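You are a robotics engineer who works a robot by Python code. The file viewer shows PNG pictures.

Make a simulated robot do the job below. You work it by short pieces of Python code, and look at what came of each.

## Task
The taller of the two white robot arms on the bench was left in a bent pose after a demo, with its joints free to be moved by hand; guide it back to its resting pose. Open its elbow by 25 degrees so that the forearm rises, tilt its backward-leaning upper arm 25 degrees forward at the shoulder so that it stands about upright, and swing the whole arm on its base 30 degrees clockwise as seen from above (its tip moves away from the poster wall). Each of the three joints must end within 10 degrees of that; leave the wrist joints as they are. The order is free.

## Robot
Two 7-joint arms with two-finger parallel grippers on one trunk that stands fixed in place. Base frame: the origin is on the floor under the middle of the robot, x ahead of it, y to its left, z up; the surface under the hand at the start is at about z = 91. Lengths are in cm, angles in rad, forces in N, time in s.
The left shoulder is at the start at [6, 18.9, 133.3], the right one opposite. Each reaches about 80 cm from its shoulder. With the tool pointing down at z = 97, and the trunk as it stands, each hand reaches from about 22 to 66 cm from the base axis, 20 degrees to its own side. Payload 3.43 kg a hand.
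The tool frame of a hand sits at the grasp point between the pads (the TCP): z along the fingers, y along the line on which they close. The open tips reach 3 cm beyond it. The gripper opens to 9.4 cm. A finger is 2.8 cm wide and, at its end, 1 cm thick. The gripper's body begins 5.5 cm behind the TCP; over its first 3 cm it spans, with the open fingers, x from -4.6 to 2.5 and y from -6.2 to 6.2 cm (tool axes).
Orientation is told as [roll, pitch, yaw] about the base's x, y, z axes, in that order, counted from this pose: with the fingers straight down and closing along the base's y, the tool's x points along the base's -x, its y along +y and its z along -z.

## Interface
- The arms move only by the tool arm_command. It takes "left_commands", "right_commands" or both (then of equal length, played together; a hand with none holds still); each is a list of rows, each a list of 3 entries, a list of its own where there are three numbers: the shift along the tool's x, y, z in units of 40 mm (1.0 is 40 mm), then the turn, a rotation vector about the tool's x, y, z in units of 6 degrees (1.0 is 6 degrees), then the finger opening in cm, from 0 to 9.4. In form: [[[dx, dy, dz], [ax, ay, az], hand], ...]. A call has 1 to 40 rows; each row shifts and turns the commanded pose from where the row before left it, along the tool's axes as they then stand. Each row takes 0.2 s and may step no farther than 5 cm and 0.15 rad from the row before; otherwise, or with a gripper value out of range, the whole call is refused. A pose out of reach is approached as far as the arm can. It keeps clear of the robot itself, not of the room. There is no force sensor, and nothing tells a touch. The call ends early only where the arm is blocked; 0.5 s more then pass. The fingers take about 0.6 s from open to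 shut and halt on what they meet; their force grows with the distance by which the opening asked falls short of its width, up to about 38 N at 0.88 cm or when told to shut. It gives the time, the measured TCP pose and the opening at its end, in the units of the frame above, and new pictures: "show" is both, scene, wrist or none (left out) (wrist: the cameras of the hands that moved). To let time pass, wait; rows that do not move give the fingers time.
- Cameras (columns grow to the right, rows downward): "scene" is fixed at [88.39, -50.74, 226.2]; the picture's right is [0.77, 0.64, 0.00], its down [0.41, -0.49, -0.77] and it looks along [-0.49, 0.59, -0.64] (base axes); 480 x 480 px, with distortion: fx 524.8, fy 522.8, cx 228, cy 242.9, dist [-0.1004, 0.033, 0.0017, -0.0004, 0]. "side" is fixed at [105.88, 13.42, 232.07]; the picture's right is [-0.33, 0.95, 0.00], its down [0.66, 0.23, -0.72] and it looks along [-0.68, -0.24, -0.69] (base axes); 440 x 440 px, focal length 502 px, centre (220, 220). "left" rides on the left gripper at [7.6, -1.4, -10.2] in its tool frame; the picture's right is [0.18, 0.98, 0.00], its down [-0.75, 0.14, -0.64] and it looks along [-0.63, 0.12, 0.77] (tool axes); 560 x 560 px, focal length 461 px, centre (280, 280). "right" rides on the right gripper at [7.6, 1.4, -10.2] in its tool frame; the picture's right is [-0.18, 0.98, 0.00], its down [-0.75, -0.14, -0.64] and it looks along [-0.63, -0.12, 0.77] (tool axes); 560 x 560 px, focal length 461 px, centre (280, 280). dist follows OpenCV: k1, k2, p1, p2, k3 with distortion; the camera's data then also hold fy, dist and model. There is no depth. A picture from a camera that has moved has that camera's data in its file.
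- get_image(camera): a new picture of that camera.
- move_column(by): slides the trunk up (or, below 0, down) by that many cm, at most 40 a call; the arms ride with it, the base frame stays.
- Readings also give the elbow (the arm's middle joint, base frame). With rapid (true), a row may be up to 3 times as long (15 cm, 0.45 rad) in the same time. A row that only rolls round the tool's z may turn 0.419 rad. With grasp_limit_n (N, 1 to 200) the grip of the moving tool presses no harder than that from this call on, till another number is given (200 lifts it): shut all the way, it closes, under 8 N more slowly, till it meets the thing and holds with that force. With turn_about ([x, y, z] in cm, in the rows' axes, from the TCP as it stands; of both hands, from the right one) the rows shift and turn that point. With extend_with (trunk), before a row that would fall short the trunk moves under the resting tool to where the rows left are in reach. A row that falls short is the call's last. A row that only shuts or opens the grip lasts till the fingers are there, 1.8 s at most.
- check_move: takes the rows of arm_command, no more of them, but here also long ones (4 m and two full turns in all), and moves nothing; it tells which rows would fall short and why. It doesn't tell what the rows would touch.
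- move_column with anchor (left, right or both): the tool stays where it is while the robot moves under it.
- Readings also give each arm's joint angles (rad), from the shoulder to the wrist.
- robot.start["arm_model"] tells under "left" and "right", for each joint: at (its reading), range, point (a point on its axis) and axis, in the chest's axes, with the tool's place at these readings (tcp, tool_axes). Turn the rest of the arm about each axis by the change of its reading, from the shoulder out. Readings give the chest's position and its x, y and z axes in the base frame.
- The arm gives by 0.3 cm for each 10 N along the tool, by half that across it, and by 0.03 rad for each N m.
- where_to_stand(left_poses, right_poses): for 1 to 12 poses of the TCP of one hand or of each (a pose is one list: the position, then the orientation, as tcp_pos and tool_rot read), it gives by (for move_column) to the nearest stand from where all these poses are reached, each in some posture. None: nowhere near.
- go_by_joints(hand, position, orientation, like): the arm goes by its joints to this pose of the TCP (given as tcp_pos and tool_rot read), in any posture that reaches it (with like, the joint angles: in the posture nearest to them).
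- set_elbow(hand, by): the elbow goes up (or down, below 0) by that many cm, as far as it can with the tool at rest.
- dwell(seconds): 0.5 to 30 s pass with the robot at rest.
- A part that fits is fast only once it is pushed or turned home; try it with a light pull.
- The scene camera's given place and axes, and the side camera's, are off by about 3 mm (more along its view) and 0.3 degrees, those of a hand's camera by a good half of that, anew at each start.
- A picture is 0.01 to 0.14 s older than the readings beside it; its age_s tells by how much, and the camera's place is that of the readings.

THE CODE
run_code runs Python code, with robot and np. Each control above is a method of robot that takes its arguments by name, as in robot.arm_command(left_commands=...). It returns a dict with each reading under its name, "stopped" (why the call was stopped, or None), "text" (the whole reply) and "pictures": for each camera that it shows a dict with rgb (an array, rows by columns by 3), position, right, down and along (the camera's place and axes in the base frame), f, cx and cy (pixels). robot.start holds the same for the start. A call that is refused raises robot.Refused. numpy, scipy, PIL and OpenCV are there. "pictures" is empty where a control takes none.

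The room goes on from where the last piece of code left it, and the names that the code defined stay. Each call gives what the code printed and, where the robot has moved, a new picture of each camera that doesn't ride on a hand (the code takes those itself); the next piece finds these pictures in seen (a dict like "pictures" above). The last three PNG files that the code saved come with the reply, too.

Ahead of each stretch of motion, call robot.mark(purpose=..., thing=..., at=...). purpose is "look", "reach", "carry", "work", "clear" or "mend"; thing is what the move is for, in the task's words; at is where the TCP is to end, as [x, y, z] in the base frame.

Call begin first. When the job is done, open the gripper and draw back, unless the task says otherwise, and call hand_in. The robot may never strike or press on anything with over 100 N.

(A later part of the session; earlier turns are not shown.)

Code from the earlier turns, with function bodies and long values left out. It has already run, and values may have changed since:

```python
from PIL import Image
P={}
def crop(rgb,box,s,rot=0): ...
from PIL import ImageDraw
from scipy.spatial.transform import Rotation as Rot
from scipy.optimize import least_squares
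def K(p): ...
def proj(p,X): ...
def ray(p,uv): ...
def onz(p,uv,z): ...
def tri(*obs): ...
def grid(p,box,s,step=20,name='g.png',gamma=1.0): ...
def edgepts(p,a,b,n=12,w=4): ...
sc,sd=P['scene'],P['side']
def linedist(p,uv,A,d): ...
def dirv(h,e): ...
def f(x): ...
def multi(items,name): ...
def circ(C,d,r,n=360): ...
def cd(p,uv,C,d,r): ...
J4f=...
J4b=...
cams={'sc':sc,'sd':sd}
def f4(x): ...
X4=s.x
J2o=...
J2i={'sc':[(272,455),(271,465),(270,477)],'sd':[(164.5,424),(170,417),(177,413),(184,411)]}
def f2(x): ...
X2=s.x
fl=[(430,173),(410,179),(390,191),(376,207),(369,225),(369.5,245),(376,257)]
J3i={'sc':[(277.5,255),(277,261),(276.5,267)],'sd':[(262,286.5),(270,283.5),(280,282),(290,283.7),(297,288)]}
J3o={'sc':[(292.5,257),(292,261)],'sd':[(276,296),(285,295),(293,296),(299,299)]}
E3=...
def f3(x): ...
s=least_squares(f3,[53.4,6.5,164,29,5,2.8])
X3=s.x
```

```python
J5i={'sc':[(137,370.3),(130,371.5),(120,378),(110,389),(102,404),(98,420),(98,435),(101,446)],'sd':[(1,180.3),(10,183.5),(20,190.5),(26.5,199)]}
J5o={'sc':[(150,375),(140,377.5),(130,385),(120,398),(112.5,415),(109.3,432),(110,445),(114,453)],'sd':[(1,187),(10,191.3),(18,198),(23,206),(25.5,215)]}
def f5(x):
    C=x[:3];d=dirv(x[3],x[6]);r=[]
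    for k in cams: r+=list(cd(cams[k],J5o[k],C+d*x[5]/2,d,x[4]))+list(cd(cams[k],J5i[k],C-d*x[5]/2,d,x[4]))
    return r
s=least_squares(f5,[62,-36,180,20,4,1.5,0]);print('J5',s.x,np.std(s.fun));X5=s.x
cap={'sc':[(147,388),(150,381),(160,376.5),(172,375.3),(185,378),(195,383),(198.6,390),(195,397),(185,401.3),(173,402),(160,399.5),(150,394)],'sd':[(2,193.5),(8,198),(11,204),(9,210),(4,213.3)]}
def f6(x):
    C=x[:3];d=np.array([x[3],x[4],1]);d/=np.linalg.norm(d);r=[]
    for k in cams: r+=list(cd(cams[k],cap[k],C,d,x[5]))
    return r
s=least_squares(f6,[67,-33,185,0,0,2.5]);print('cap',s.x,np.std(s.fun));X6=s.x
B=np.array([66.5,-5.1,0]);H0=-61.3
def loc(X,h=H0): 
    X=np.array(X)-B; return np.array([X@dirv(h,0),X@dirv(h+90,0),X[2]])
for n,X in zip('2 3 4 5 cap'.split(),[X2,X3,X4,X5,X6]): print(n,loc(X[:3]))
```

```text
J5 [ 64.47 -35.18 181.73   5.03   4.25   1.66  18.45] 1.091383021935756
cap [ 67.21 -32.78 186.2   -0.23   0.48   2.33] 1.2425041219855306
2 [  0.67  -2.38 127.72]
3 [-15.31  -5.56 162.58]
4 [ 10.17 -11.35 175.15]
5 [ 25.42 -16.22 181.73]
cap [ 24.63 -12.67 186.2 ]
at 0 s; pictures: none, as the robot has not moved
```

```python
ax=dirv(H0+90,0)
print('cap along axis from ring',linedist(sc,[(230.5,285),(349.5,287)],X3[:3],ax))
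R0=np.diag([-1.,1,-1])
def RM(rpy): return Rot.from_euler('xyz',rpy).as_matrix()@R0
def RPY(R): return Rot.from_matrix(R@R0.T).as_euler('xyz')
def RH(h,e,roll=0):  # fingers at heading h, elevation e; camera below
    return RM([0,np.radians(-90-e),np.radians(h)])@Rot.from_euler('z',roll,degrees=True).as_matrix()
AM=robot.start['arm_model']
def fk(hand,q,chest=np.array([0.11,0.02,133.25])):
    m=AM[hand];R=np.eye(3);t=np.zeros(3);pts=[]
    for i in range(7):
        p=np.array(m['point'][i]);a=np.array(m['axis'][i],float);a/=np.linalg.norm(a)
        pts.append(R@p+t+chest)
        Ri=Rot.from_rotvec(a*(q[i]-m['at'][i])).as_matrix(); t=t+R@(p-Ri@p);R=R@Ri
    return R@np.array(m['tcp'])+t+chest,R@np.array(m['tool_axes']).T,np.array(pts)
def ik(hand,p,R,q0):
    m=AM[hand];lo,hi=np.array(m['range']).T
    def f(q):
        a,b,_=fk(hand,q);return np.r_[a-p,20*Rot.from_matrix(b@R.T).as_rotvec(),0.05*(q-q0)]
    s=least_squares(f,np.clip(q0,lo+1e-3,hi-1e-3),bounds=(lo,hi));return s.x,np.linalg.norm(s.fun[:6])
def W(f,a,z,h=H0): return B+f*dirv(h,0)+a*dirv(h+90,0)+[0,0,z]
cmd={h:(np.array(robot.start[h+'_tcp_pos']),RM(robot.start[h+'_tool_rot'])) for h in('left','right')}
def rows_from(start,poses,grips):
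    p,R=start;rows=[]
    for (p2,R2),g in zip(poses,grips):
        rows.append([(R.T@(p2-p)/4).tolist(),(Rot.from_matrix(R.T@R2).as_rotvec()/np.radians(6)).tolist(),float(g)]);p,R=p2,R2
    return rows
from scipy.spatial.transform import Slerp
def bez(start,ctrl,end,n,ease=True):
    pts=[start[0]]+[np.array(c,float) for c in ctrl]+[np.array(end[0],float)]
    sl=Slerp([0,1],Rot.from_matrix([start[1],end[1]]));out=[]
    for k in range(1,n+1):
        t=k/n
        if ease: t=0.5*t+0.5*(3*t*t-2*t**3)
        q=list(pts)
        while len(q)>1:q=[(1-t)*a+t*b for a,b in zip(q[:-1],q[1:])]
        out.append((q[0],sl(min(t,1)).as_matrix()))
    return out
capW=W(-15.3,-13,162.6);print(capW)
for h,e in[(0,-10),(10,-10),(20,-10),(10,-25)]:
    R=RH(h,e);p=capW-3*R[:,2]-5*ax
    q,err=ik('left',p,R,np.array(AM['left']['at']));print(h,e,p,q,err,fk('left',q)[2][[3,5]].ravel())
R=RH(8,-12);p=capW-3*R[:,2]-5*ax
path=bez(cmd['left'],[(39,14,150)],(p,R),15)
print(robot.check_move(left_commands=rows_from(cmd['left'],path,[0]*15))['text'])
```

```text
cap along axis from ring (array([ 1.67, -0.69]), array([-9.17, 11.24]))
[ 47.75   2.08 162.6 ]
0 -10 [ 40.41  -0.32 163.12] [-0.93  0.02 -0.45  2.07 -1.4   0.93  1.52] 0.0007476697782833145 [  3.97  21.51 165.02  20.22  -0.32 166.69]
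10 -10 [ 40.45  -0.84 163.12] [-0.91 -0.06 -0.21  1.93 -1.42  0.96  1.57] 2.7571599409782492 [  4.69  20.48 165.36  21.33  -1.09 166.51]
20 -10 [ 40.59  -1.33 163.12] [-0.88 -0.03 -0.21  1.91 -1.42  0.96  1.61] 5.880501759694341 [  5.26  19.7  165.4   22.59  -1.33 166.37]
10 -25 [ 40.69  -0.8  163.87] [-0.85 -0.04 -0.21  1.75 -1.04  0.96  1.25] 3.470476609132775 [  5.09  19.84 165.39  22.77  -0.2  170.78]
left hand would fall short: row 12, 13, 14, 15 (row 12: joint 6 at its end (1 is at the shoulder); short by 2.3 cm and 0.07 rad; another posture of the arm reaches the last pose; with extend_with the robot looks for a place from which the rows are in reach)
at 0 s; pictures: scene, side
```

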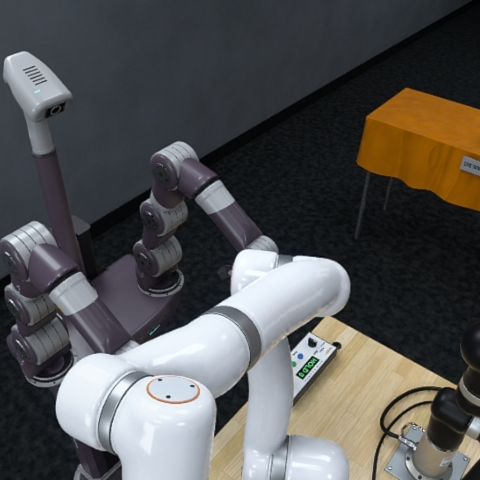

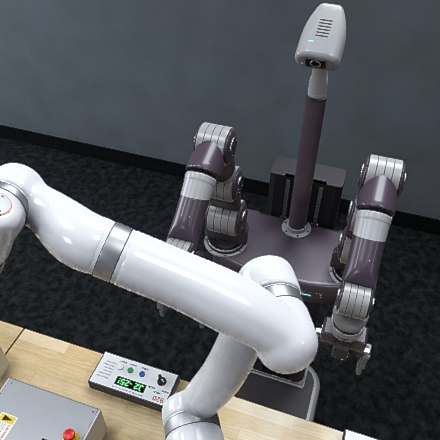

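```python
ACAP=-14.7
def cap_pose(th,gap,h,e=-5):   # th: base turned clockwise (deg); gap: fingertip off the cap
    R=RH(h,e); tip=W(-15.3,ACAP-gap,162.6,H0-th)
    return tip-3*R[:,2]-0.7*R[:,1]*np.clip((H0-th+90-h)/15,-1,1),R
pre=cap_pose(0,4,-5)
path=bez(cmd['left'],[(37,14,152)],pre,14)
push=[cap_pose(0,g,-5) for g in(2,0)]+[cap_pose(t,0,-5-t/6) for t in np.linspace(5,30,6)]
def sh_pose(dth,gap,h,e=-5,a=-9.5,H=H0-30):   # dth: shoulder tilted forward (deg)
    L=38.2; lean=np.radians(24.6-dth); C=W(0.6-L*np.sin(lean),a,127.7+L*np.cos(lean),H)
    R=RH(h,e); tip=C-dirv(H,0)*(4.85+gap)
    return tip-3*R[:,2],R
pre2=sh_pose(0,3,-50)
tr=bez(push[-1],[push[-1][0]+[-5,2,0],pre2[0]+[-7,1,0]],pre2,8)
push2=[sh_pose(t,0,-50-t*.4) for t in np.linspace(0,25,6)]
q=np.array(AM['left']['at'])
for p,R in path+push+tr+push2:
    q,err=ik('left',p,R,q);print(p,q,round(err,2),fk('left',q)[2][[3,5]].ravel())
al=path+push+tr+push2
print(robot.check_move(left_commands=rows_from(cmd['left'],al,[0]*len(al)))['text'])
```

```text
[ 39.32  18.38 132.48] [-0.01  0.2  -0.16  2.09  0.01  0.94  0.01] 0.0 [ 13.35  18.81 164.54  38.02  18.47 152.93]
[ 39.08  17.76 134.79] [-0.03  0.13 -0.18  2.12  0.01  0.92  0.02] 0.0 [ 10.72  18.75 165.06  36.08  17.93 155.07]
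[ 38.83  16.93 137.46] [-0.06  0.05 -0.2   2.15 -0.    0.9   0.05] 0.0 [  7.83  18.79 165.36  33.84  17.21 157.34]
[ 38.61  15.88 140.37] [-0.1  -0.02 -0.23  2.17 -0.02  0.87  0.1 ] 0.0 [  4.92  19.01 165.4   31.42  16.28 159.57]
[ 38.44  14.61 143.4 ] [-0.16 -0.09 -0.26  2.18 -0.06  0.83  0.17] 0.0 [  2.29  19.49 165.2   28.97  15.16 161.57]
[ 38.34  13.12 146.43] [-0.24 -0.15 -0.29  2.19 -0.14  0.79  0.28] 0.0 [  0.18  20.31 164.85  26.62  13.83 163.24]
[ 38.31  11.43 149.38] [-0.34 -0.19 -0.31  2.2  -0.28  0.74  0.44] 0.0 [ -1.21  21.43 164.47  24.49  12.31 164.49]
[ 38.37   9.58 152.16] [-0.46 -0.21 -0.33  2.2  -0.47  0.7   0.65] 0.0 [ -1.75  22.68 164.2   22.69  10.63 165.32]
[ 38.5    7.61 154.71] [-0.58 -0.21 -0.35  2.2  -0.7   0.69  0.89] 0.0 [ -1.49  23.76 164.1   21.27   8.83 165.75]
[ 38.71   5.61 156.99] [-0.69 -0.2  -0.36  2.2  -0.94  0.7   1.12] 0.0 [ -0.67  24.37 164.16  20.27   6.98 165.84]
[ 38.96   3.64 158.96] [-0.79 -0.17 -0.37  2.19 -1.16  0.74  1.32] 0.0 [  0.41  24.42 164.35  19.65   5.14 165.68]
[ 39.23   1.8  160.61] [-0.86 -0.13 -0.38  2.18 -1.34  0.77  1.48] 0.0 [  1.49  24.   164.59  19.35   3.42 165.37]
[ 39.49   0.18 161.91] [-0.9  -0.09 -0.38  2.17 -1.48  0.81  1.6 ] 0.0 [  2.43  23.32 164.81  19.3    1.89 165.  ]
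[ 39.71  -1.1  162.86] [-0.93 -0.06 -0.38  2.15 -1.58  0.84  1.68] 0.0 [  3.17  22.62 164.97  19.37   0.68 164.66]
[ 41.47  -0.14 162.86] [-0.85 -0.05 -0.38  2.14 -1.59  0.76  1.68] 0.0 [  3.1   22.1  165.02  21.12   1.64 164.66]
[ 43.22   0.82 162.86] [-0.77 -0.03 -0.38  2.13 -1.61  0.68  1.69] 0.0 [  3.22  21.49 165.09  22.88   2.6  164.66]
[ 43.85   2.61 162.86] [-0.68 -0.06 -0.38  2.15 -1.62  0.58  1.69] 0.0 [  2.31  21.81 164.97  23.53   4.68 164.66]
[ 44.62   4.33 162.86] [-0.58 -0.08 -0.39  2.17 -1.65  0.47  1.7 ] 0.0 [  1.6   21.76 164.88  24.34   6.7  164.66]
[ 45.54   5.98 162.86] [-0.49 -0.08 -0.39  2.18 -1.68  0.36  1.72] 0.0 [  1.19  21.4  164.84  25.29   8.64 164.66]
[ 46.6    7.54 162.86] [-0.39 -0.06 -0.41  2.18 -1.75  0.25  1.78] 0.0 [  1.16  20.85 164.85  26.39  10.5  164.66]
[ 47.8    9.1  162.86] [-0.29 -0.02 -0.45  2.18 -1.91  0.14  1.93] 0.0 [  1.53  20.22 164.86  27.64  12.35 164.66]
[ 49.14  10.65 162.86] [-0.2   0.01 -0.45  2.16 -2.66  0.06  2.67] 0.01 [  2.31  19.64 164.97  29.02  14.18 164.67]
[ 48.07  11.29 162.86] [-0.19 -0.03 -0.45  2.18 -2.86  0.02  2.86] 1.07 [  1.16  19.83 164.82  27.93  14.62 165.01]
[ 47.2   12.58 162.84] [ 0.   -0.05 -0.45  2.21 -1.45 -0.32  1.42] 0.0 [  0.53  18.9  164.73  27.8   18.93 164.64]
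[ 47.06  14.5  162.82] [ 0.17 -0.02 -0.44  2.18 -1.52 -0.58  1.45] 0.0 [  1.5   18.15 164.89  28.38  22.75 164.61]
[ 47.87  16.72 162.78] [ 0.32  0.06 -0.43  2.1  -1.55 -0.84  1.45] 0.0 [  4.3   18.37 165.18  30.19  26.93 164.57]
[ 49.54  18.73 162.74] [ 0.41  0.18 -0.43  1.97 -1.58 -1.04  1.45] 0.0 [  8.08  19.86 165.15  33.06  30.78 164.54]
[ 51.71  20.08 162.71] [ 0.45  0.32 -0.42  1.81 -1.61 -1.17  1.47] 0.0 [ 11.96  21.83 164.54  36.51  33.71 164.51]
[ 53.9  20.6 162.7] [ 0.45  0.44 -0.42  1.64 -1.63 -1.26  1.5 ] 0.0 [ 15.38  23.52 163.47  39.88  35.45 164.49]
[ 55.61  20.55 162.69] [ 0.44  0.53 -0.42  1.51 -1.65 -1.31  1.54] 0.0 [ 17.9   24.58 162.38  42.48  36.19 164.49]
[ 55.54  17.55 162.69] [ 0.37  0.49 -0.42  1.57 -1.64 -1.24  1.53] 0.0 [ 17.06  23.27 162.93  42.41  33.19 164.49]
[ 55.55  14.53 163.95] [ 0.31  0.49 -0.43  1.54 -1.65 -1.21  1.57] 0.0 [ 17.11  22.45 163.01  42.98  30.62 165.74]
[ 55.56  11.41 164.93] [ 0.24  0.49 -0.44  1.51 -1.67 -1.18  1.62] 0.0 [ 17.29  21.63 163.01  43.56  27.93 166.72]
[ 55.57   8.21 165.63] [ 0.16  0.5  -0.44  1.48 -1.68 -1.14  1.65] 0.0 [ 17.61  20.81 162.94  44.15  25.14 167.42]
[ 55.58   4.96 166.04] [ 0.09  0.51 -0.44  1.45 -1.7  -1.11  1.68] 0.0 [ 18.06  19.96 162.8   44.76  22.28 167.84]
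[ 55.6    1.69 166.16] [ 0.01  0.53 -0.44  1.42 -1.71 -1.07  1.7 ] 0.0 [ 18.66  19.06 162.56  45.39  19.37 167.96]
left hand would fall short: row 23, 24, 25, 26, 27, 28, 29, 30 (row 23: joint 3 at its end (1 is at the shoulder); short by 1.0 cm and 0.052 rad; another posture of the arm reaches the last pose; with extend_with the robot looks for a place from which the rows are in reach)
at 0 s; pictures: scene, side
```

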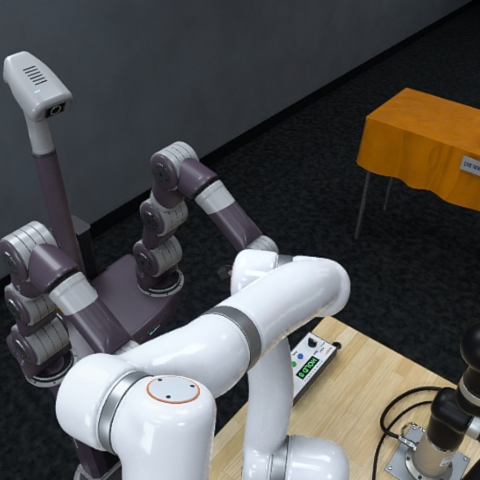

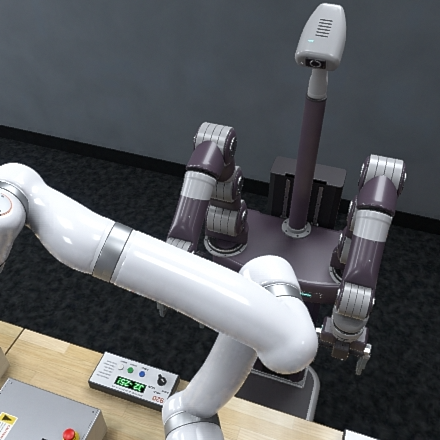

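```python
def plan(e1,h1,e2,h2,h3):
    pre=cap_pose(0,4,h1,e1)
    path=bez(cmd['left'],[(37,14,152)],pre,14)
    push=[cap_pose(0,g,h1,e1) for g in(2,0)]+[cap_pose(t,0,h1,e1) for t in np.linspace(5,30,6)]
    pre2=sh_pose(0,3,h2,e2)
    tr=bez(push[-1],[push[-1][0]+[-5,2,0],pre2[0]+[-7,1,0]],pre2,8)
    push2=[sh_pose(t,0,h2+(h3-h2)*t/25,e2) for t in np.linspace(0,25,6)]
    return path+push+tr+push2
for a in [(0,-5,0,-50,-60),(3,-5,3,-50,-60),(-3,-5,-3,-50,-60),(0,0,0,-50,-60),(-15,-5,-15,-28,-50),(-12,-3,-12,-28,-50),(6,-3,6,-50,-60)]:
    al=plan(*a)
    print(a,robot.check_move(left_commands=rows_from(cmd['left'],al,[0]*len(al)))['text'])
```

```text
(0, -5, 0, -50, -60) left hand would fall short: row 24, 25, 26, 27, 28, 29, 30 (row 24: joint 3, 5 at its end (1 is at the shoulder); short by 1.7 cm and 0.105 rad; another posture of the arm reaches the last pose; with extend_with the robot looks for a place from which the rows are in reach)
(3, -5, 3, -50, -60) left hand would fall short: row 24, 25, 26, 27, 28, 29, 30 (row 24: joint 3, 5 at its end (1 is at the shoulder); short by 1.6 cm and 0.087 rad; another posture of the arm reaches the last pose; with extend_with the robot looks for a place from which the rows are in reach)
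(-3, -5, -3, -50, -60) left hand would fall short: row 23, 24, 25, 26, 27, 28, 29, 30 (row 23: the arm can't take that pose from this posture; short by 0.5 cm and 0.017 rad; another posture of the arm reaches the last pose; with extend_with the robot looks for a place from which the rows are in reach)
(0, 0, 0, -50, -60) left hand would fall short: row 14, 24, 25, 26, 27, 28, 29, 30 (row 14: joint 2, 6 at its end (1 is at the shoulder); short by 1.8 cm and 0.07 rad; another posture of the arm reaches the last pose; with extend_with the robot looks for a place from which the rows are in reach)
(-15, -5, -15, -28, -50) every row is in reach
(-12, -3, -12, -28, -50) every row is in reach
(6, -3, 6, -50, -60) left hand would fall short: row 14, 24, 25, 26, 27, 28, 29, 30 (row 14: joint 3, 6 at its end (1 is at the shoulder); short by 0.8 cm and 0.035 rad; another posture of the arm reaches the last pose; with extend_with the robot looks for a place from which the rows are in reach)
at 0 s; pictures: scene, side
```

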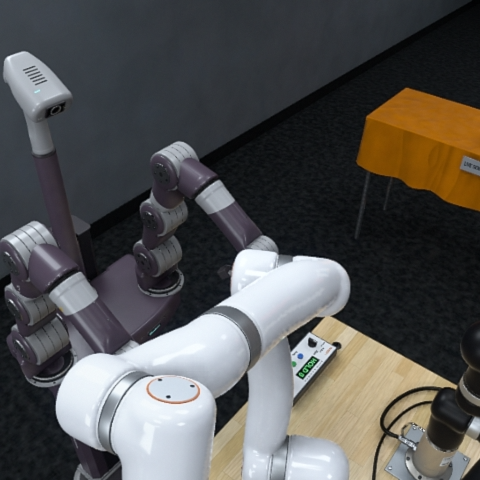

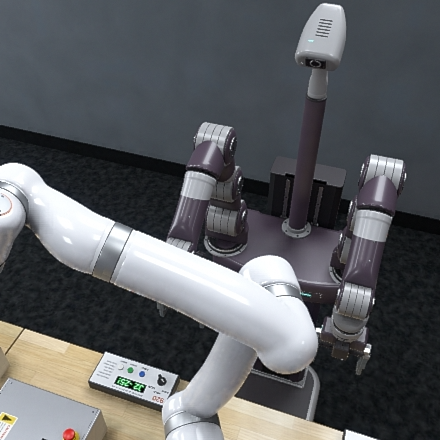

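```python
last=None
def go(left=None,right=None,gl=0,gr=0,show='wrist',**kw):
    global last
    a={}
    for h,ps,g in(('left',left,gl),('right',right,gr)):
        if ps is not None:
            a[h+'_commands']=rows_from(cmd[h],ps,g if hasattr(g,'__len__') else [g]*len(ps))
    r=robot.arm_command(show=show,**a,**kw);last=r
    for h,ps in(('left',left),('right',right)):
        if ps is not None:
            cmd[h]=ps[-1]
            dp=np.array(r[h+'_tcp_pos'])-ps[-1][0];dr=Rot.from_matrix(RM(r[h+'_tool_rot'])@ps[-1][1].T).as_rotvec()
            print(h,'tcp',r[h+'_tcp_pos'],'err',dp,'tool-frame',ps[-1][1].T@dp,'rot err',np.degrees(dr),'grip',r[h+'_gripper_width'],r[h+'_joint angles'])
    print('stopped',r['stopped'],'t',r['t'],'chest',r['chest position']);return r
pre=cap_pose(0,4,-5,-15)
path=bez(cmd['left'],[(37,14,152)],pre,14)
robot.mark(purpose='reach',thing="elbow of the taller white arm, to swing it on its base",at=pre[0].tolist())
r=go(left=path,gl=list(np.clip(np.linspace(8.5,-3,14),0,9.4)))
L1=r['pictures']['left']
def overlay(p,curves,name,s=2):
    im=crop(p['rgb'],(0,0,p['rgb'].shape[1],p['rgb'].shape[0]),s);d=ImageDraw.Draw(im)
    for c in curves:
        c=np.atleast_2d(c);c=c[(c-p['position'])@p['along']>1]
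        for u,v in (proj(p,c)+.5)*s if len(c) else []: d.ellipse([u-1,v-1,u+1,v+1],fill=(255,0,0))
    im.save(name);return im
overlay(L1,[circ(W(-15.3,ACAP,162.6),ax,2.8,40),circ(W(-15.3,-12,162.6),ax,4.85,60),circ(X3[:3],ax,4.7,60)],'a.png')
```

```text
left tcp [39.45, -0.91, 163.62] err [-0.35  0.19  0.24] tool-frame [-0.14  0.16 -0.42] rot err [0.04 0.11 0.07] grip 0.01 [-0.925, -0.082, -0.318, 1.953, -1.208, 0.878, 1.318]
stopped None t 3.9 chest [-0.01, -0.06, 133.34]
at 4 s; pictures: scene, side, a.png
```

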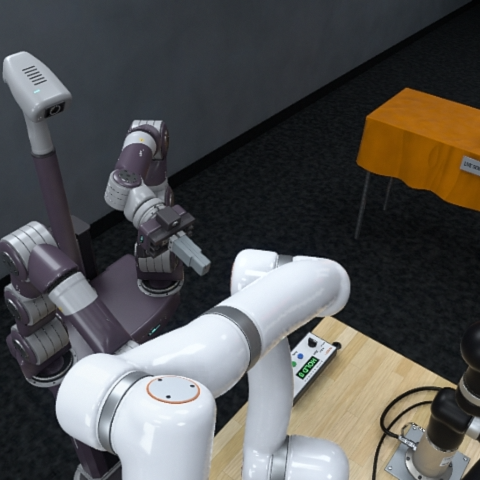

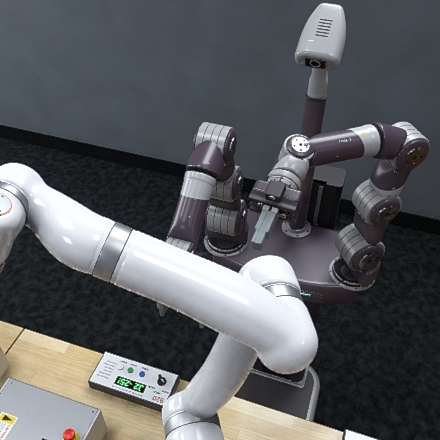

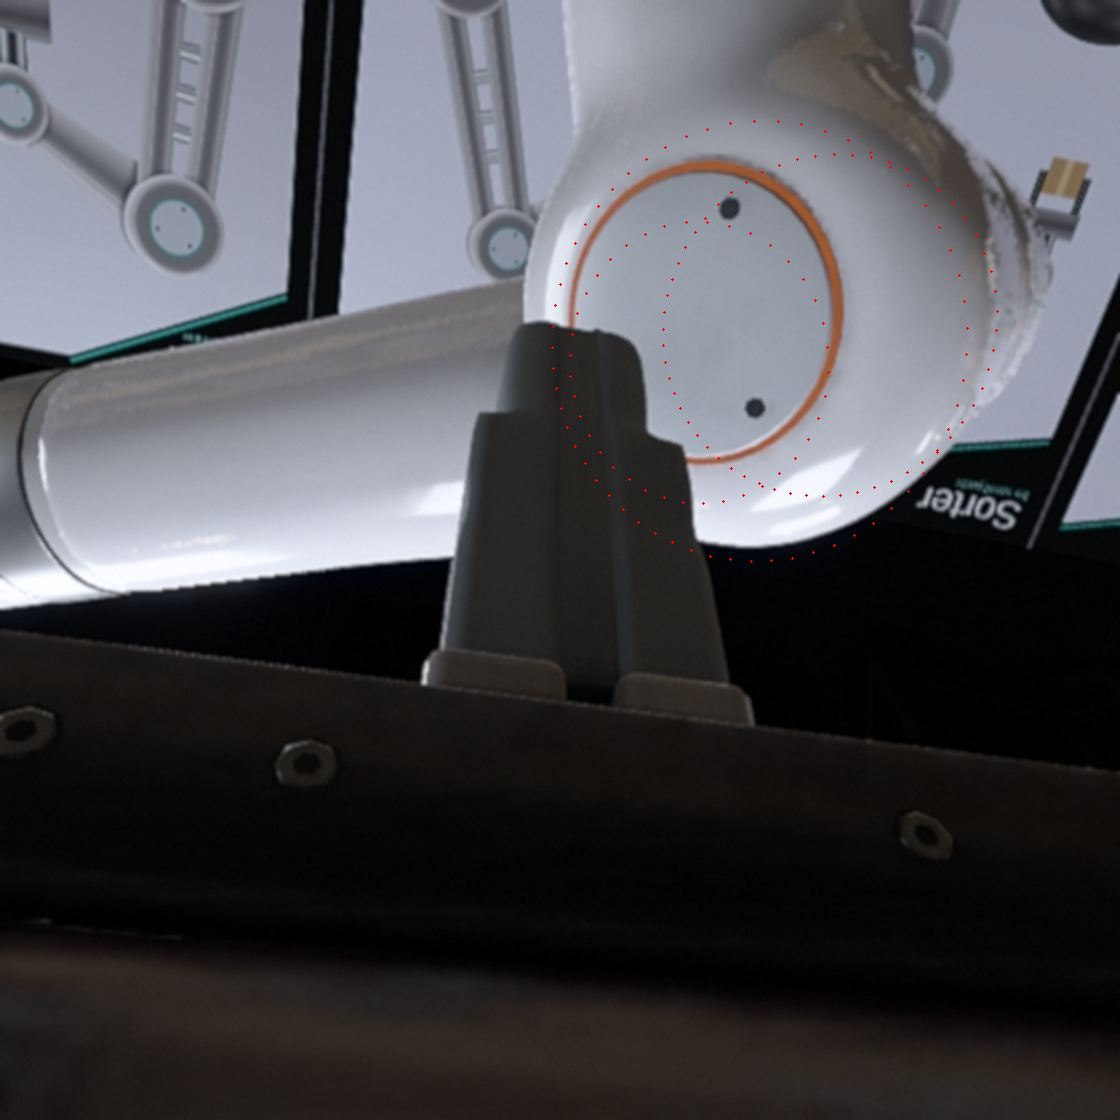

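```python
capL=np.array([(571,320),(580,265),(610,210),(660,173),(705,165),(760,178),(810,225),(836,290),(833,350),(805,410),(760,448),(700,461)])/2-.5
def fc(x):
    d=dirv(x[3],0)
    return np.r_[cd(L1,capL,x[:3],d,x[4]), cd(sc,[(230.7,283),(232,268)],x[:3],d,x[4]), (x[3]-28.7)*.3]
s=least_squares(fc,[46,1,162,29,3]);print(s.x,s.fun,loc(s.x[:3]));CAP=s.x.copy()
J4L=np.array([(60,373),(35,400),(22,450),(28,510),(60,565),(118,596)])/2-.5
print(cd(L1,J4L,X4[:3]-dirv(*X4[3:5])*X4[6]/2,dirv(*X4[3:5]),X4[5]))
tipm=np.array(last['left_tcp_pos'])+3*cmd['left'][1][:,2];print(tipm,loc(tipm))
overlay(seen['scene'],[tipm,circ(CAP[:3],ax,CAP[4],40)],'a.png');overlay(seen['side'],[tipm,circ(CAP[:3],ax,CAP[4],40)],'b.png')
```

```text
[ 45.87   1.05 161.6   30.11   2.79] [ 0.11  0.48 -0.19 -0.74 -0.15  0.07  0.99 -0.02 -0.21 -0.5  -0.37  0.56 -0.06  0.06  0.42] [-15.31 -15.14 161.6 ]
[-0.97  5.18  9.27  8.91  8.8   6.94]
[ 42.34  -1.16 162.84] [-15.06 -19.3  162.84]
at 4 s; pictures: a.png, b.png
```

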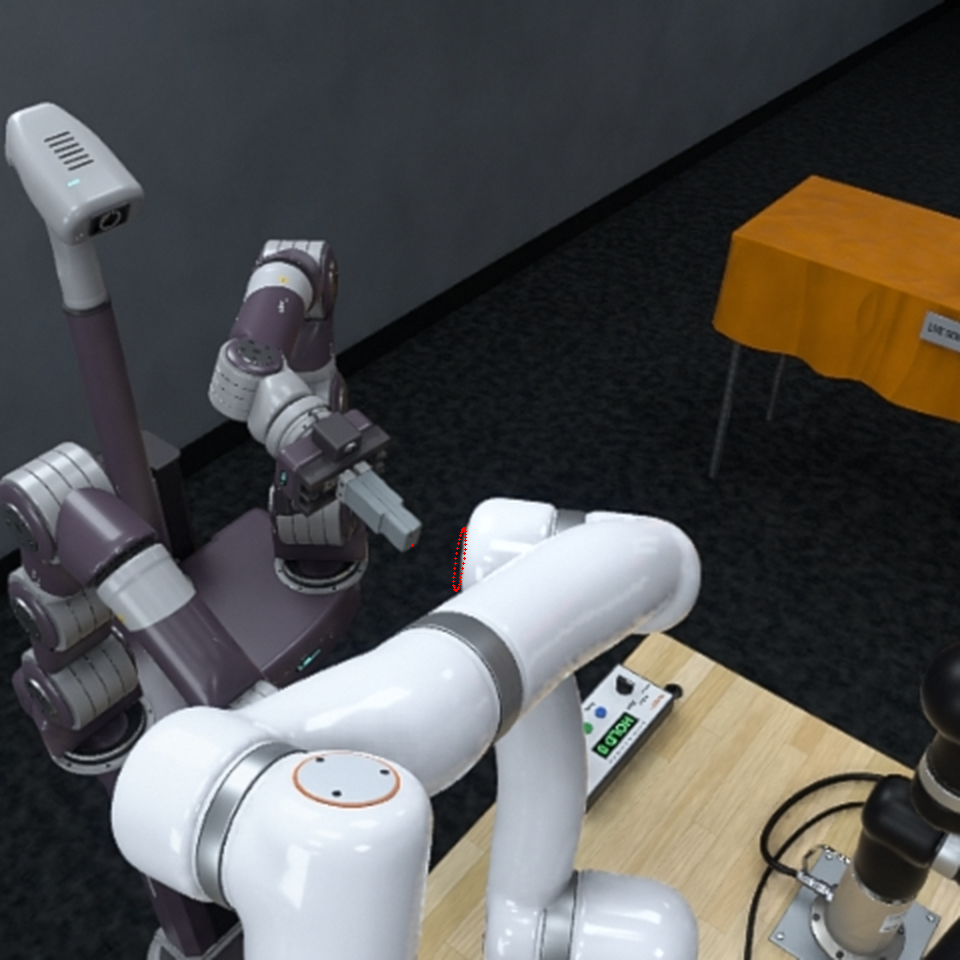

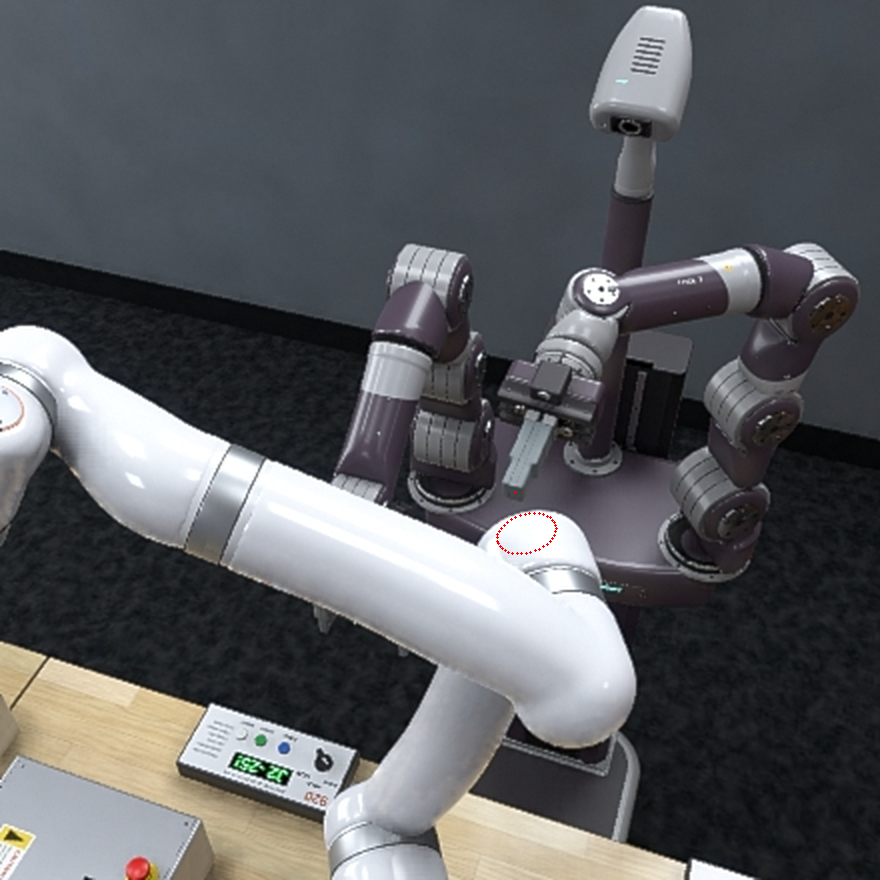

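```python
cmd['left']=(cmd['left'][0]+np.array([-.3,.15,.2]),cmd['left'][1])
def cap_pose(th,gap,h=-5,e=-15):
    R=RH(h,e); tip=W(-15.3,ACAP-gap,161.6,H0-th)
    return tip-3*R[:,2]-0.7*R[:,1]*np.clip((H0-th+90-h)/15,-1,1),R
ps=[cap_pose(0,g) for g in(2.8,1.5,0.7,0.2)]+[cap_pose(t,0.2) for t in(2,4,6)]
robot.mark(purpose='work',thing="taller white arm: swing it on its base 30 degrees clockwise",at=cap_pose(30,0)[0].tolist())
r=go(left=ps)
L2=r['pictures']['left']
overlay(L2,[circ(W(-15.3,ACAP,161.7,H0-6),dirv(H0+84,0),2.85,40)],'a.png')
rr=robot.get_image(camera='right')['pictures']['right'];crop(rr['rgb'],(0,0,320,170),2,170).save('b.png')
```

```text
left tcp [43.73, 2.62, 162.24] err [-0.17 -0.2  -0.14] tool-frame [ 0.17 -0.21 -0.11] rot err [ 0.06 -0.01 -0.16] grip 0.01 [-0.668, -0.093, -0.291, 1.988, -1.154, 0.613, 1.243]
stopped None t 5.8 chest [-0.04, -0.09, 133.34]
at 6 s; pictures: scene, side, a.png, b.png
```

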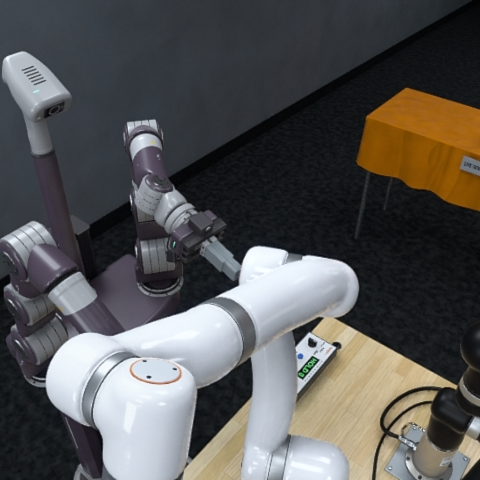

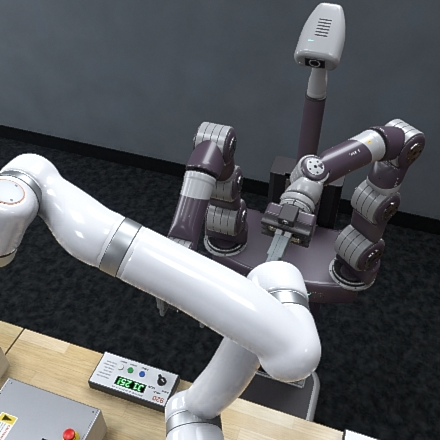

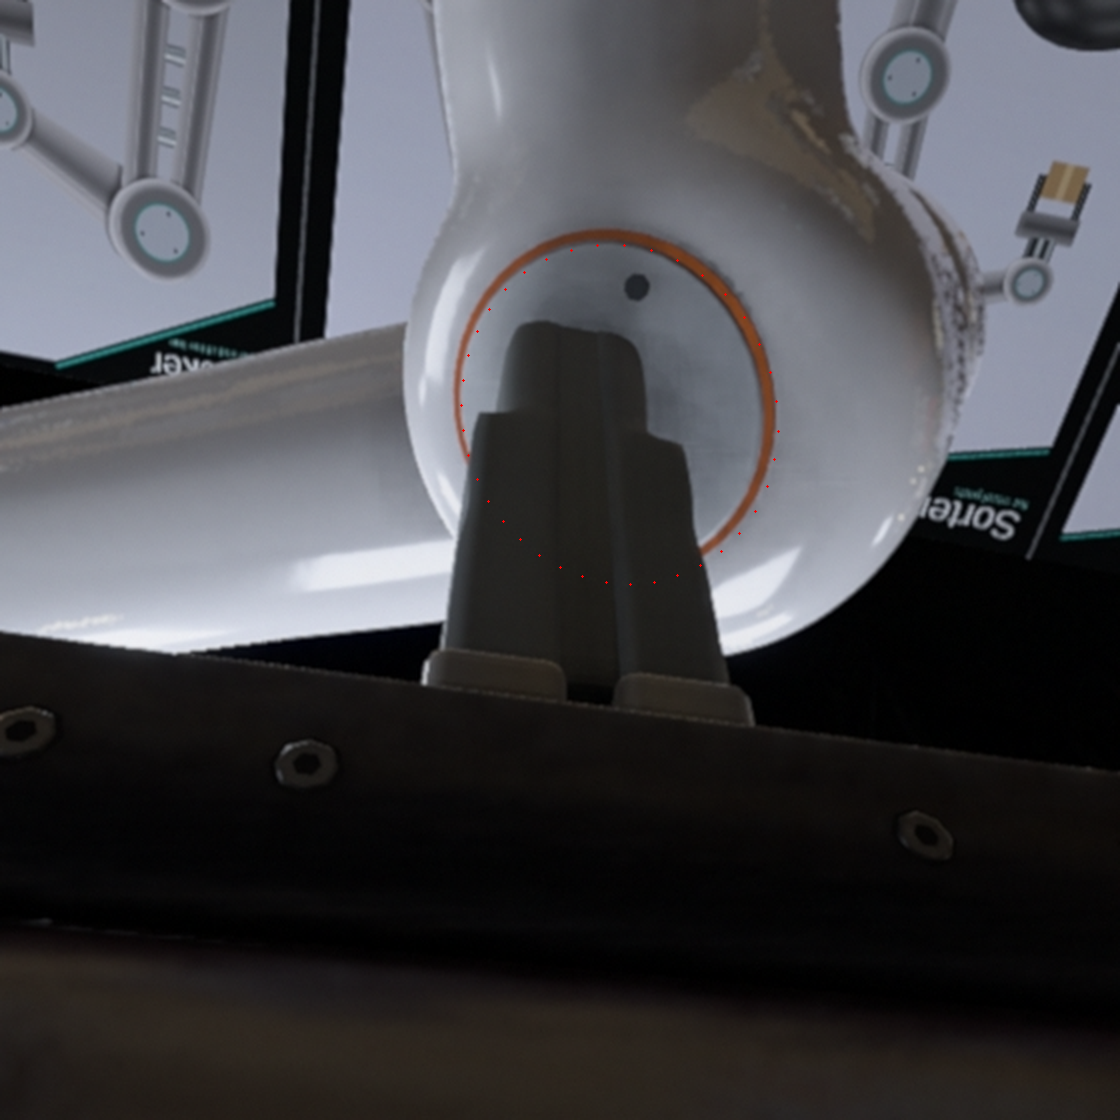

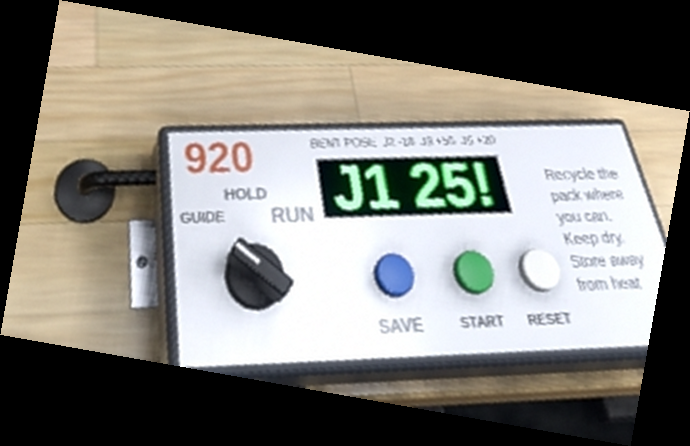

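```python
ps=[cap_pose(t,0.2-0.3*(t-6)/25) for t in(8,11,14,17,20,23,26,28.5,30,31)]
r=go(left=ps)
L3=r['pictures']['left']
overlay(L3,[circ(W(-15.3,ACAP,161.7,H0-30),dirv(H0+60,0),2.85,40)],'a.png')
def disp(name='b.png'):
    rr=robot.get_image(camera='right')['pictures']['right'];crop(rr['rgb'],(0,0,320,170),2,170).save(name)
disp()
```

```text
left tcp [49.39, 10.66, 162.22] err [-0.24 -0.24 -0.16] tool-frame [ 0.21 -0.26 -0.17] rot err [0.   0.23 0.13] grip 0.01 [-0.26, -0.058, -0.257, 1.922, -0.634, 0.288, 0.661]
stopped None t 8.2 chest [-0.13, -0.06, 133.28]
at 8 s; pictures: scene, side, a.png, b.png
```

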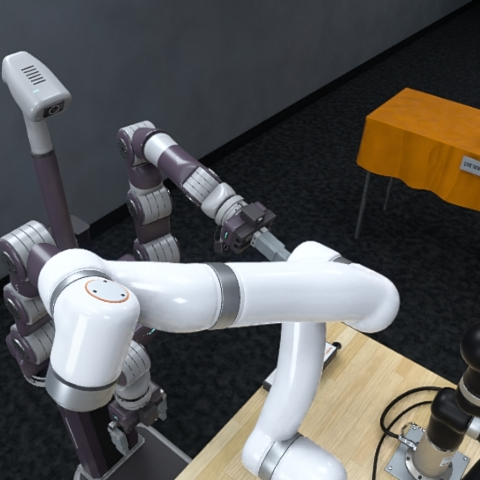

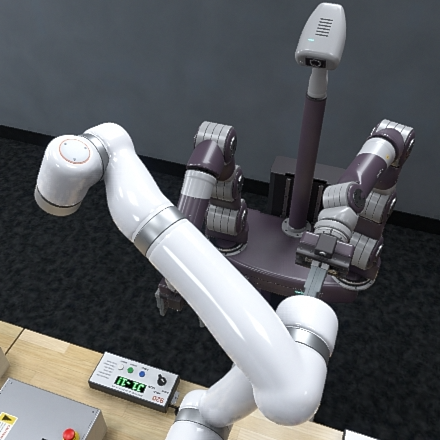

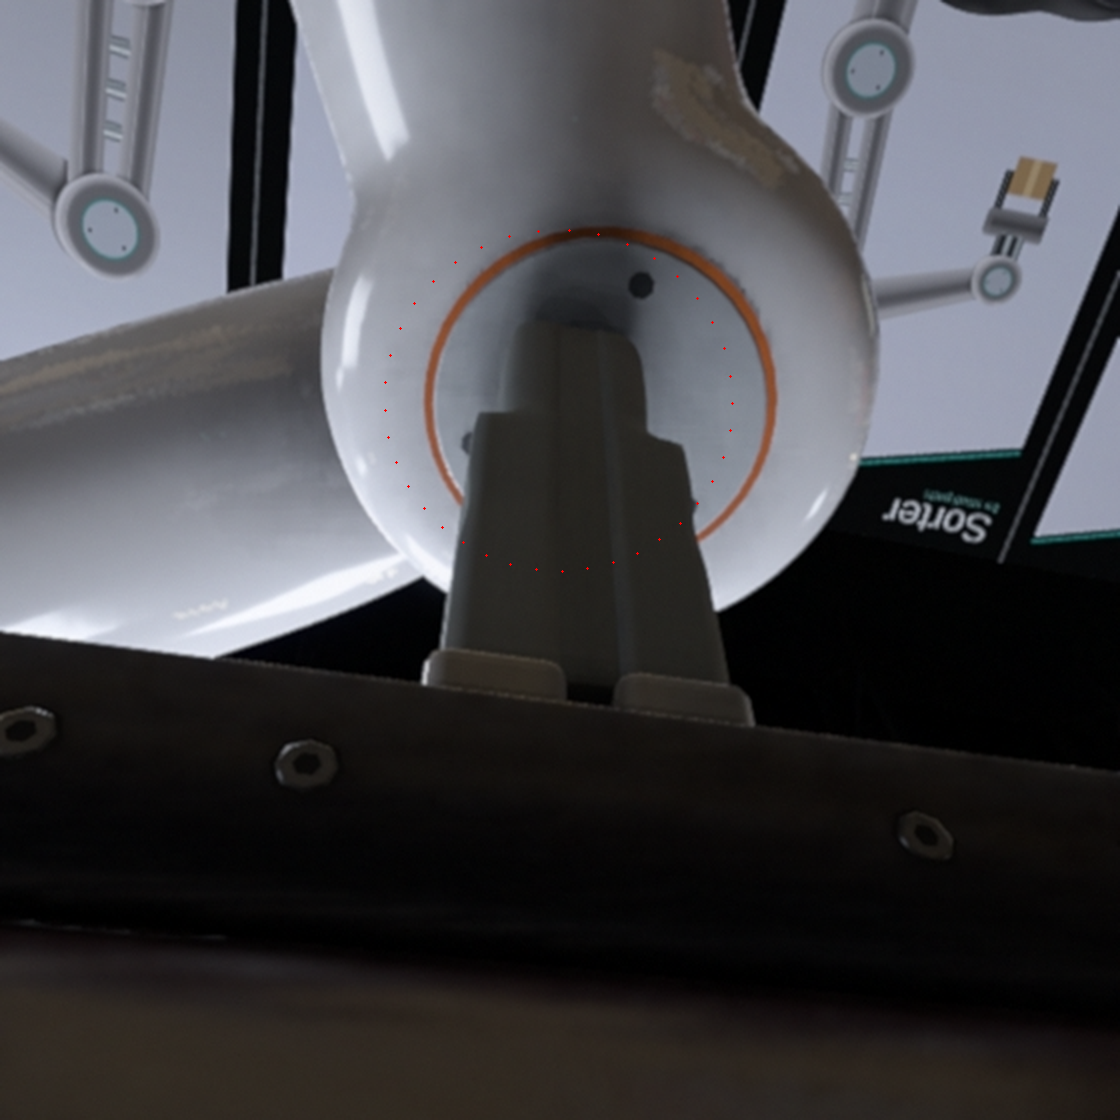

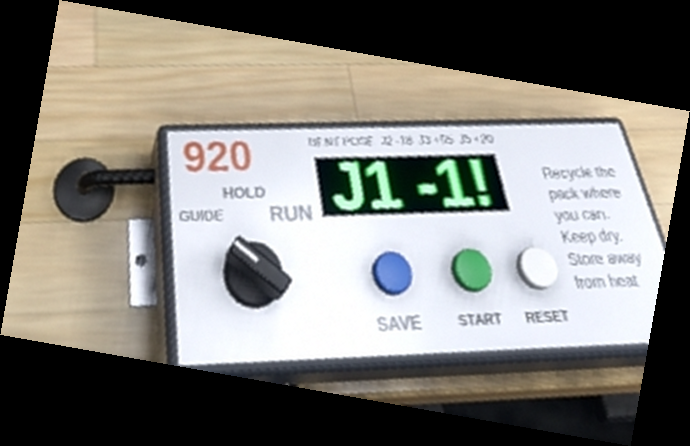

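```python
def rotz(X,deg): return (np.array(X)-B)@Rot.from_euler('z',deg,degrees=True).as_matrix().T+B
J2c=W(0.4,0,127.7);J3c=W(-15.3,0,162.2)
def pose_pts(X,link,d1,d2,d3):
    # X given in the start pose; d1 cw, d2 forward, d3 open (deg)
    X=np.array(X,float)
    if link>=3: X=(X-J3c)@Rot.from_rotvec(-ax*np.radians(d3)).as_matrix().T+J3c
    if link>=2: X=(X-J2c)@Rot.from_rotvec(ax*np.radians(d2)).as_matrix().T+J2c
    return rotz(X,-d1)
d4=dirv(*X4[3:5]);d5=dirv(X5[3],X5[6]);d6=np.array([X6[3],X6[4],1]);d6/=np.linalg.norm(d6)
MOD=[(1,circ(X2[:3]+ax*1.35,ax,5.87,50)),(2,circ(X3[:3]-ax*1.3,ax,4.7,40)),(3,circ(X3[:3]+ax*1.3,ax,4.7,40)),(3,circ(X4[:3]+d4*1.46,d4,4.69,40)),(3,circ(X4[:3]-d4*1.46,d4,4.69,40)),(3,circ(X5[:3],d5,4.25,40)),(3,circ(X6[:3],d6,2.33,30))]
def show_model(d1,d2,d3,extra=[]):
    cs=[pose_pts(c,l,d1,d2,d3) for l,c in MOD]+extra
    a=overlay(seen['scene'],cs,'tmp.jpg');b=overlay(seen['side'],cs,'tmp.jpg')
    im=Image.new('RGB',(1840,960));im.paste(a,(0,0));im.paste(b,(960,0));im.save('m.png')
show_model(31,0,0)
S1={k:seen[k] for k in seen}
capL3=np.array([(428,400),(440,335),(480,278),(540,240),(600,231),(660,242),(720,280),(760,340),(772,405),(758,470),(705,535),(460,500)])/2-.5
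s=least_squares(lambda x:np.r_[cd(L3,capL3,x[:3],dirv(x[3],0),2.85),(x[3]+2.3)*.3],[52,11,162,-2]);print(s.x,np.std(s.fun),loc(s.x[:3],H0-31))
```

```text
[ 52.3   11.17 161.61   1.76] 0.44205936088867126 [-15.68 -14.84 161.61]
at 8 s; pictures: m.png
```

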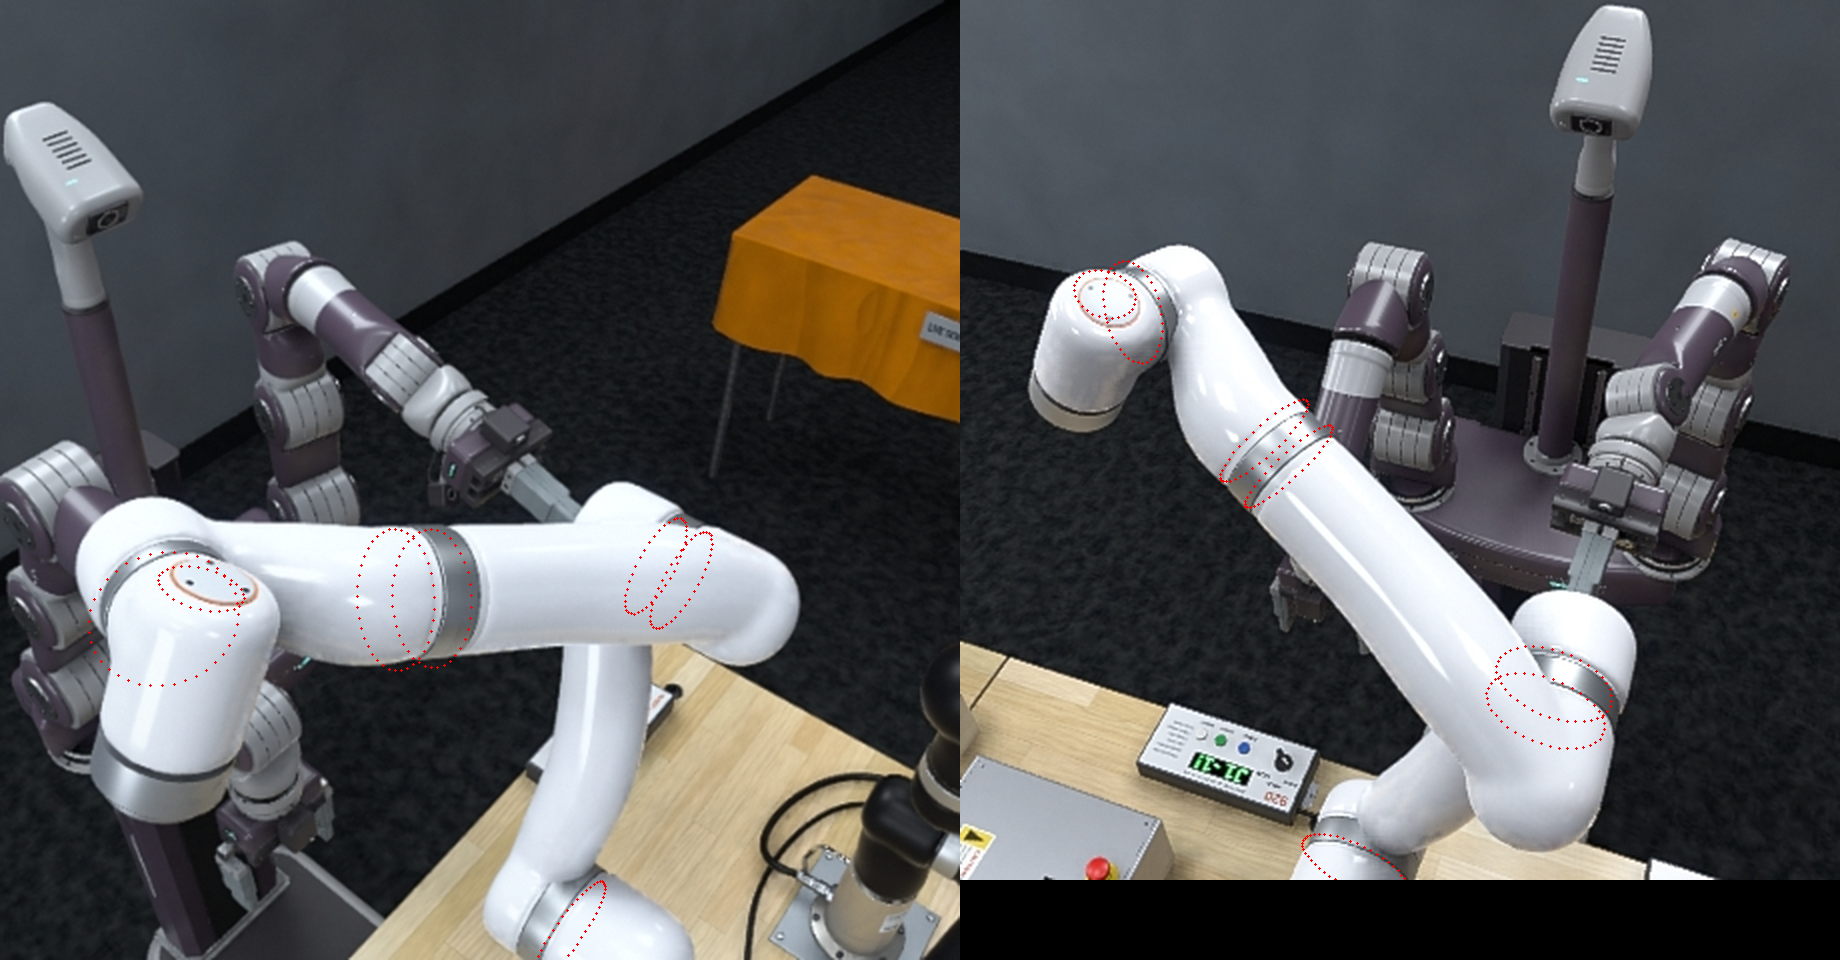

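```python
H1=H0-31
def elbowC(dth,a):
    L=37.6; lean=np.radians(25.2-dth); return W(0.35-L*np.sin(lean),a,127.7+L*np.cos(lean),H1)
print(elbowC(0,-14.8))
def sh_pose(dth,gap,h,e=-15,a=-7):
    R=RH(h,e); edge=elbowC(dth,a)-dirv(H1,0)*(4.85+gap)+[0,0,4.85*np.radians(dth-12.5)]
    return edge+1.05*R[:,1]-2.9*R[:,2],R
def box(x,y,z,n=6): return np.array(np.meshgrid(np.linspace(*x,n),np.linspace(*y,n),np.linspace(*z,n))).reshape(3,-1).T
FING=np.r_[box((-1.1,1.1),(-1.05,1.05),(0.7,3)),box((-1.4,1.4),(-1.7,1.7),(-5.5,0.7))]
BODY=np.r_[box((-4.6,2.5),(-6.2,6.2),(-8.5,-5.5),9),box((2,10),(-4,4),(-13,-8))]
def cyl_d(X,A,Bb,r,rr=2.0):
    d=(Bb-A);L=np.linalg.norm(d);d/=L;s=(X-A)@d;rho=np.linalg.norm(X-A-s[:,None]*d,axis=1)
    q=np.c_[rho-(r-rr),abs(s-L/2)-(L/2-rr)]
    return (np.linalg.norm(np.maximum(q,0),axis=1)+np.minimum(q.max(1),0)-rr).min()
def clr(ps,dth):
    p,R=ps;A,Bb=elbowC(dth,-14.8),elbowC(dth,5.7)
    return round(cyl_d(FING@R.T+p,A,Bb,4.85),1),round(cyl_d(BODY@R.T+p,A,Bb,4.85),1)
pre2=sh_pose(0,1.8,-32)
tr=bez(cmd['left'],[cmd['left'][0]+[-5,2,0],pre2[0]+[-10,3,0]],pre2,9)
hs=lambda t:-32-t*0.8
dts=[0,1.5,4,7,10,13,16,19,22,24,25]
push2=[sh_pose(0,0.7,-32)]+[sh_pose(t,0,hs(t)) for t in dts]
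for ps in tr: print(ps[0],clr(ps,0))
for ps,t in zip(push2,[0]+dts): print(t,ps[0],clr(ps,t))
al=tr+push2
print(robot.check_move(left_commands=rows_from(cmd['left'],al,[0]*len(al)))['text'])
print(max(np.linalg.norm(r[0])*4 for r in rows_from(cmd['left'],al,[0]*len(al))))
```

```text
[ 52.34  11.14 161.72]
[ 48.68  11.45 162.36] (np.float64(0.4), np.float64(8.4))
[ 47.81  12.56 162.3 ] (np.float64(1.3), np.float64(9.3))
[ 47.47  14.23 162.17] (np.float64(1.7), np.float64(9.9))
[ 47.92  16.24 161.99] (np.float64(1.8), np.float64(9.9))
[ 49.26  18.19 161.8 ] (np.float64(1.4), np.float64(9.4))
[ 51.36  19.65 161.62] (np.float64(1.5), np.float64(8.2))
[ 53.92  20.35 161.49] (np.float64(2.1), np.float64(6.5))
[ 56.5   20.3  161.43] (np.float64(2.1), np.float64(4.6))
[ 58.58  19.85 161.41] (np.float64(1.6), np.float64(3.0))
0 [ 58.54  18.75 161.41] (np.float64(0.5), np.float64(2.4))
0 [ 58.51  18.05 161.41] (np.float64(-0.2), np.float64(2.0))
1.5 [ 58.52  17.19 161.95] (np.float64(-0.2), np.float64(2.2))
4 [ 58.55  15.74 162.79] (np.float64(-0.2), np.float64(2.4))
7 [ 58.58  13.95 163.7 ] (np.float64(-0.2), np.float64(2.7))
10 [ 58.61  12.13 164.52] (np.float64(-0.2), np.float64(2.9))
13 [ 58.64  10.28 165.24] (np.float64(-0.1), np.float64(3.2))
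16 [ 58.68   8.4  165.86] (np.float64(-0.1), np.float64(3.5))
19 [ 58.72   6.5  166.38] (np.float64(-0.1), np.float64(3.8))
22 [ 58.75   4.59 166.8 ] (np.float64(-0.0), np.float64(4.1))
24 [ 58.78   3.31 167.02] (np.float64(0.0), np.float64(4.3))
25 [ 58.79   2.66 167.11] (np.float64(0.0), np.float64(4.4))
left hand would fall short: row 17, 18, 19, 21 (row 17: joint 6 at its end (1 is at the shoulder); short by 1.2 cm and 0.035 rad; another posture of the arm reaches the last pose; with extend_with the robot looks for a place from which the rows are in reach)
2.6571240628218433
at 8 s; pictures: scene, side
```

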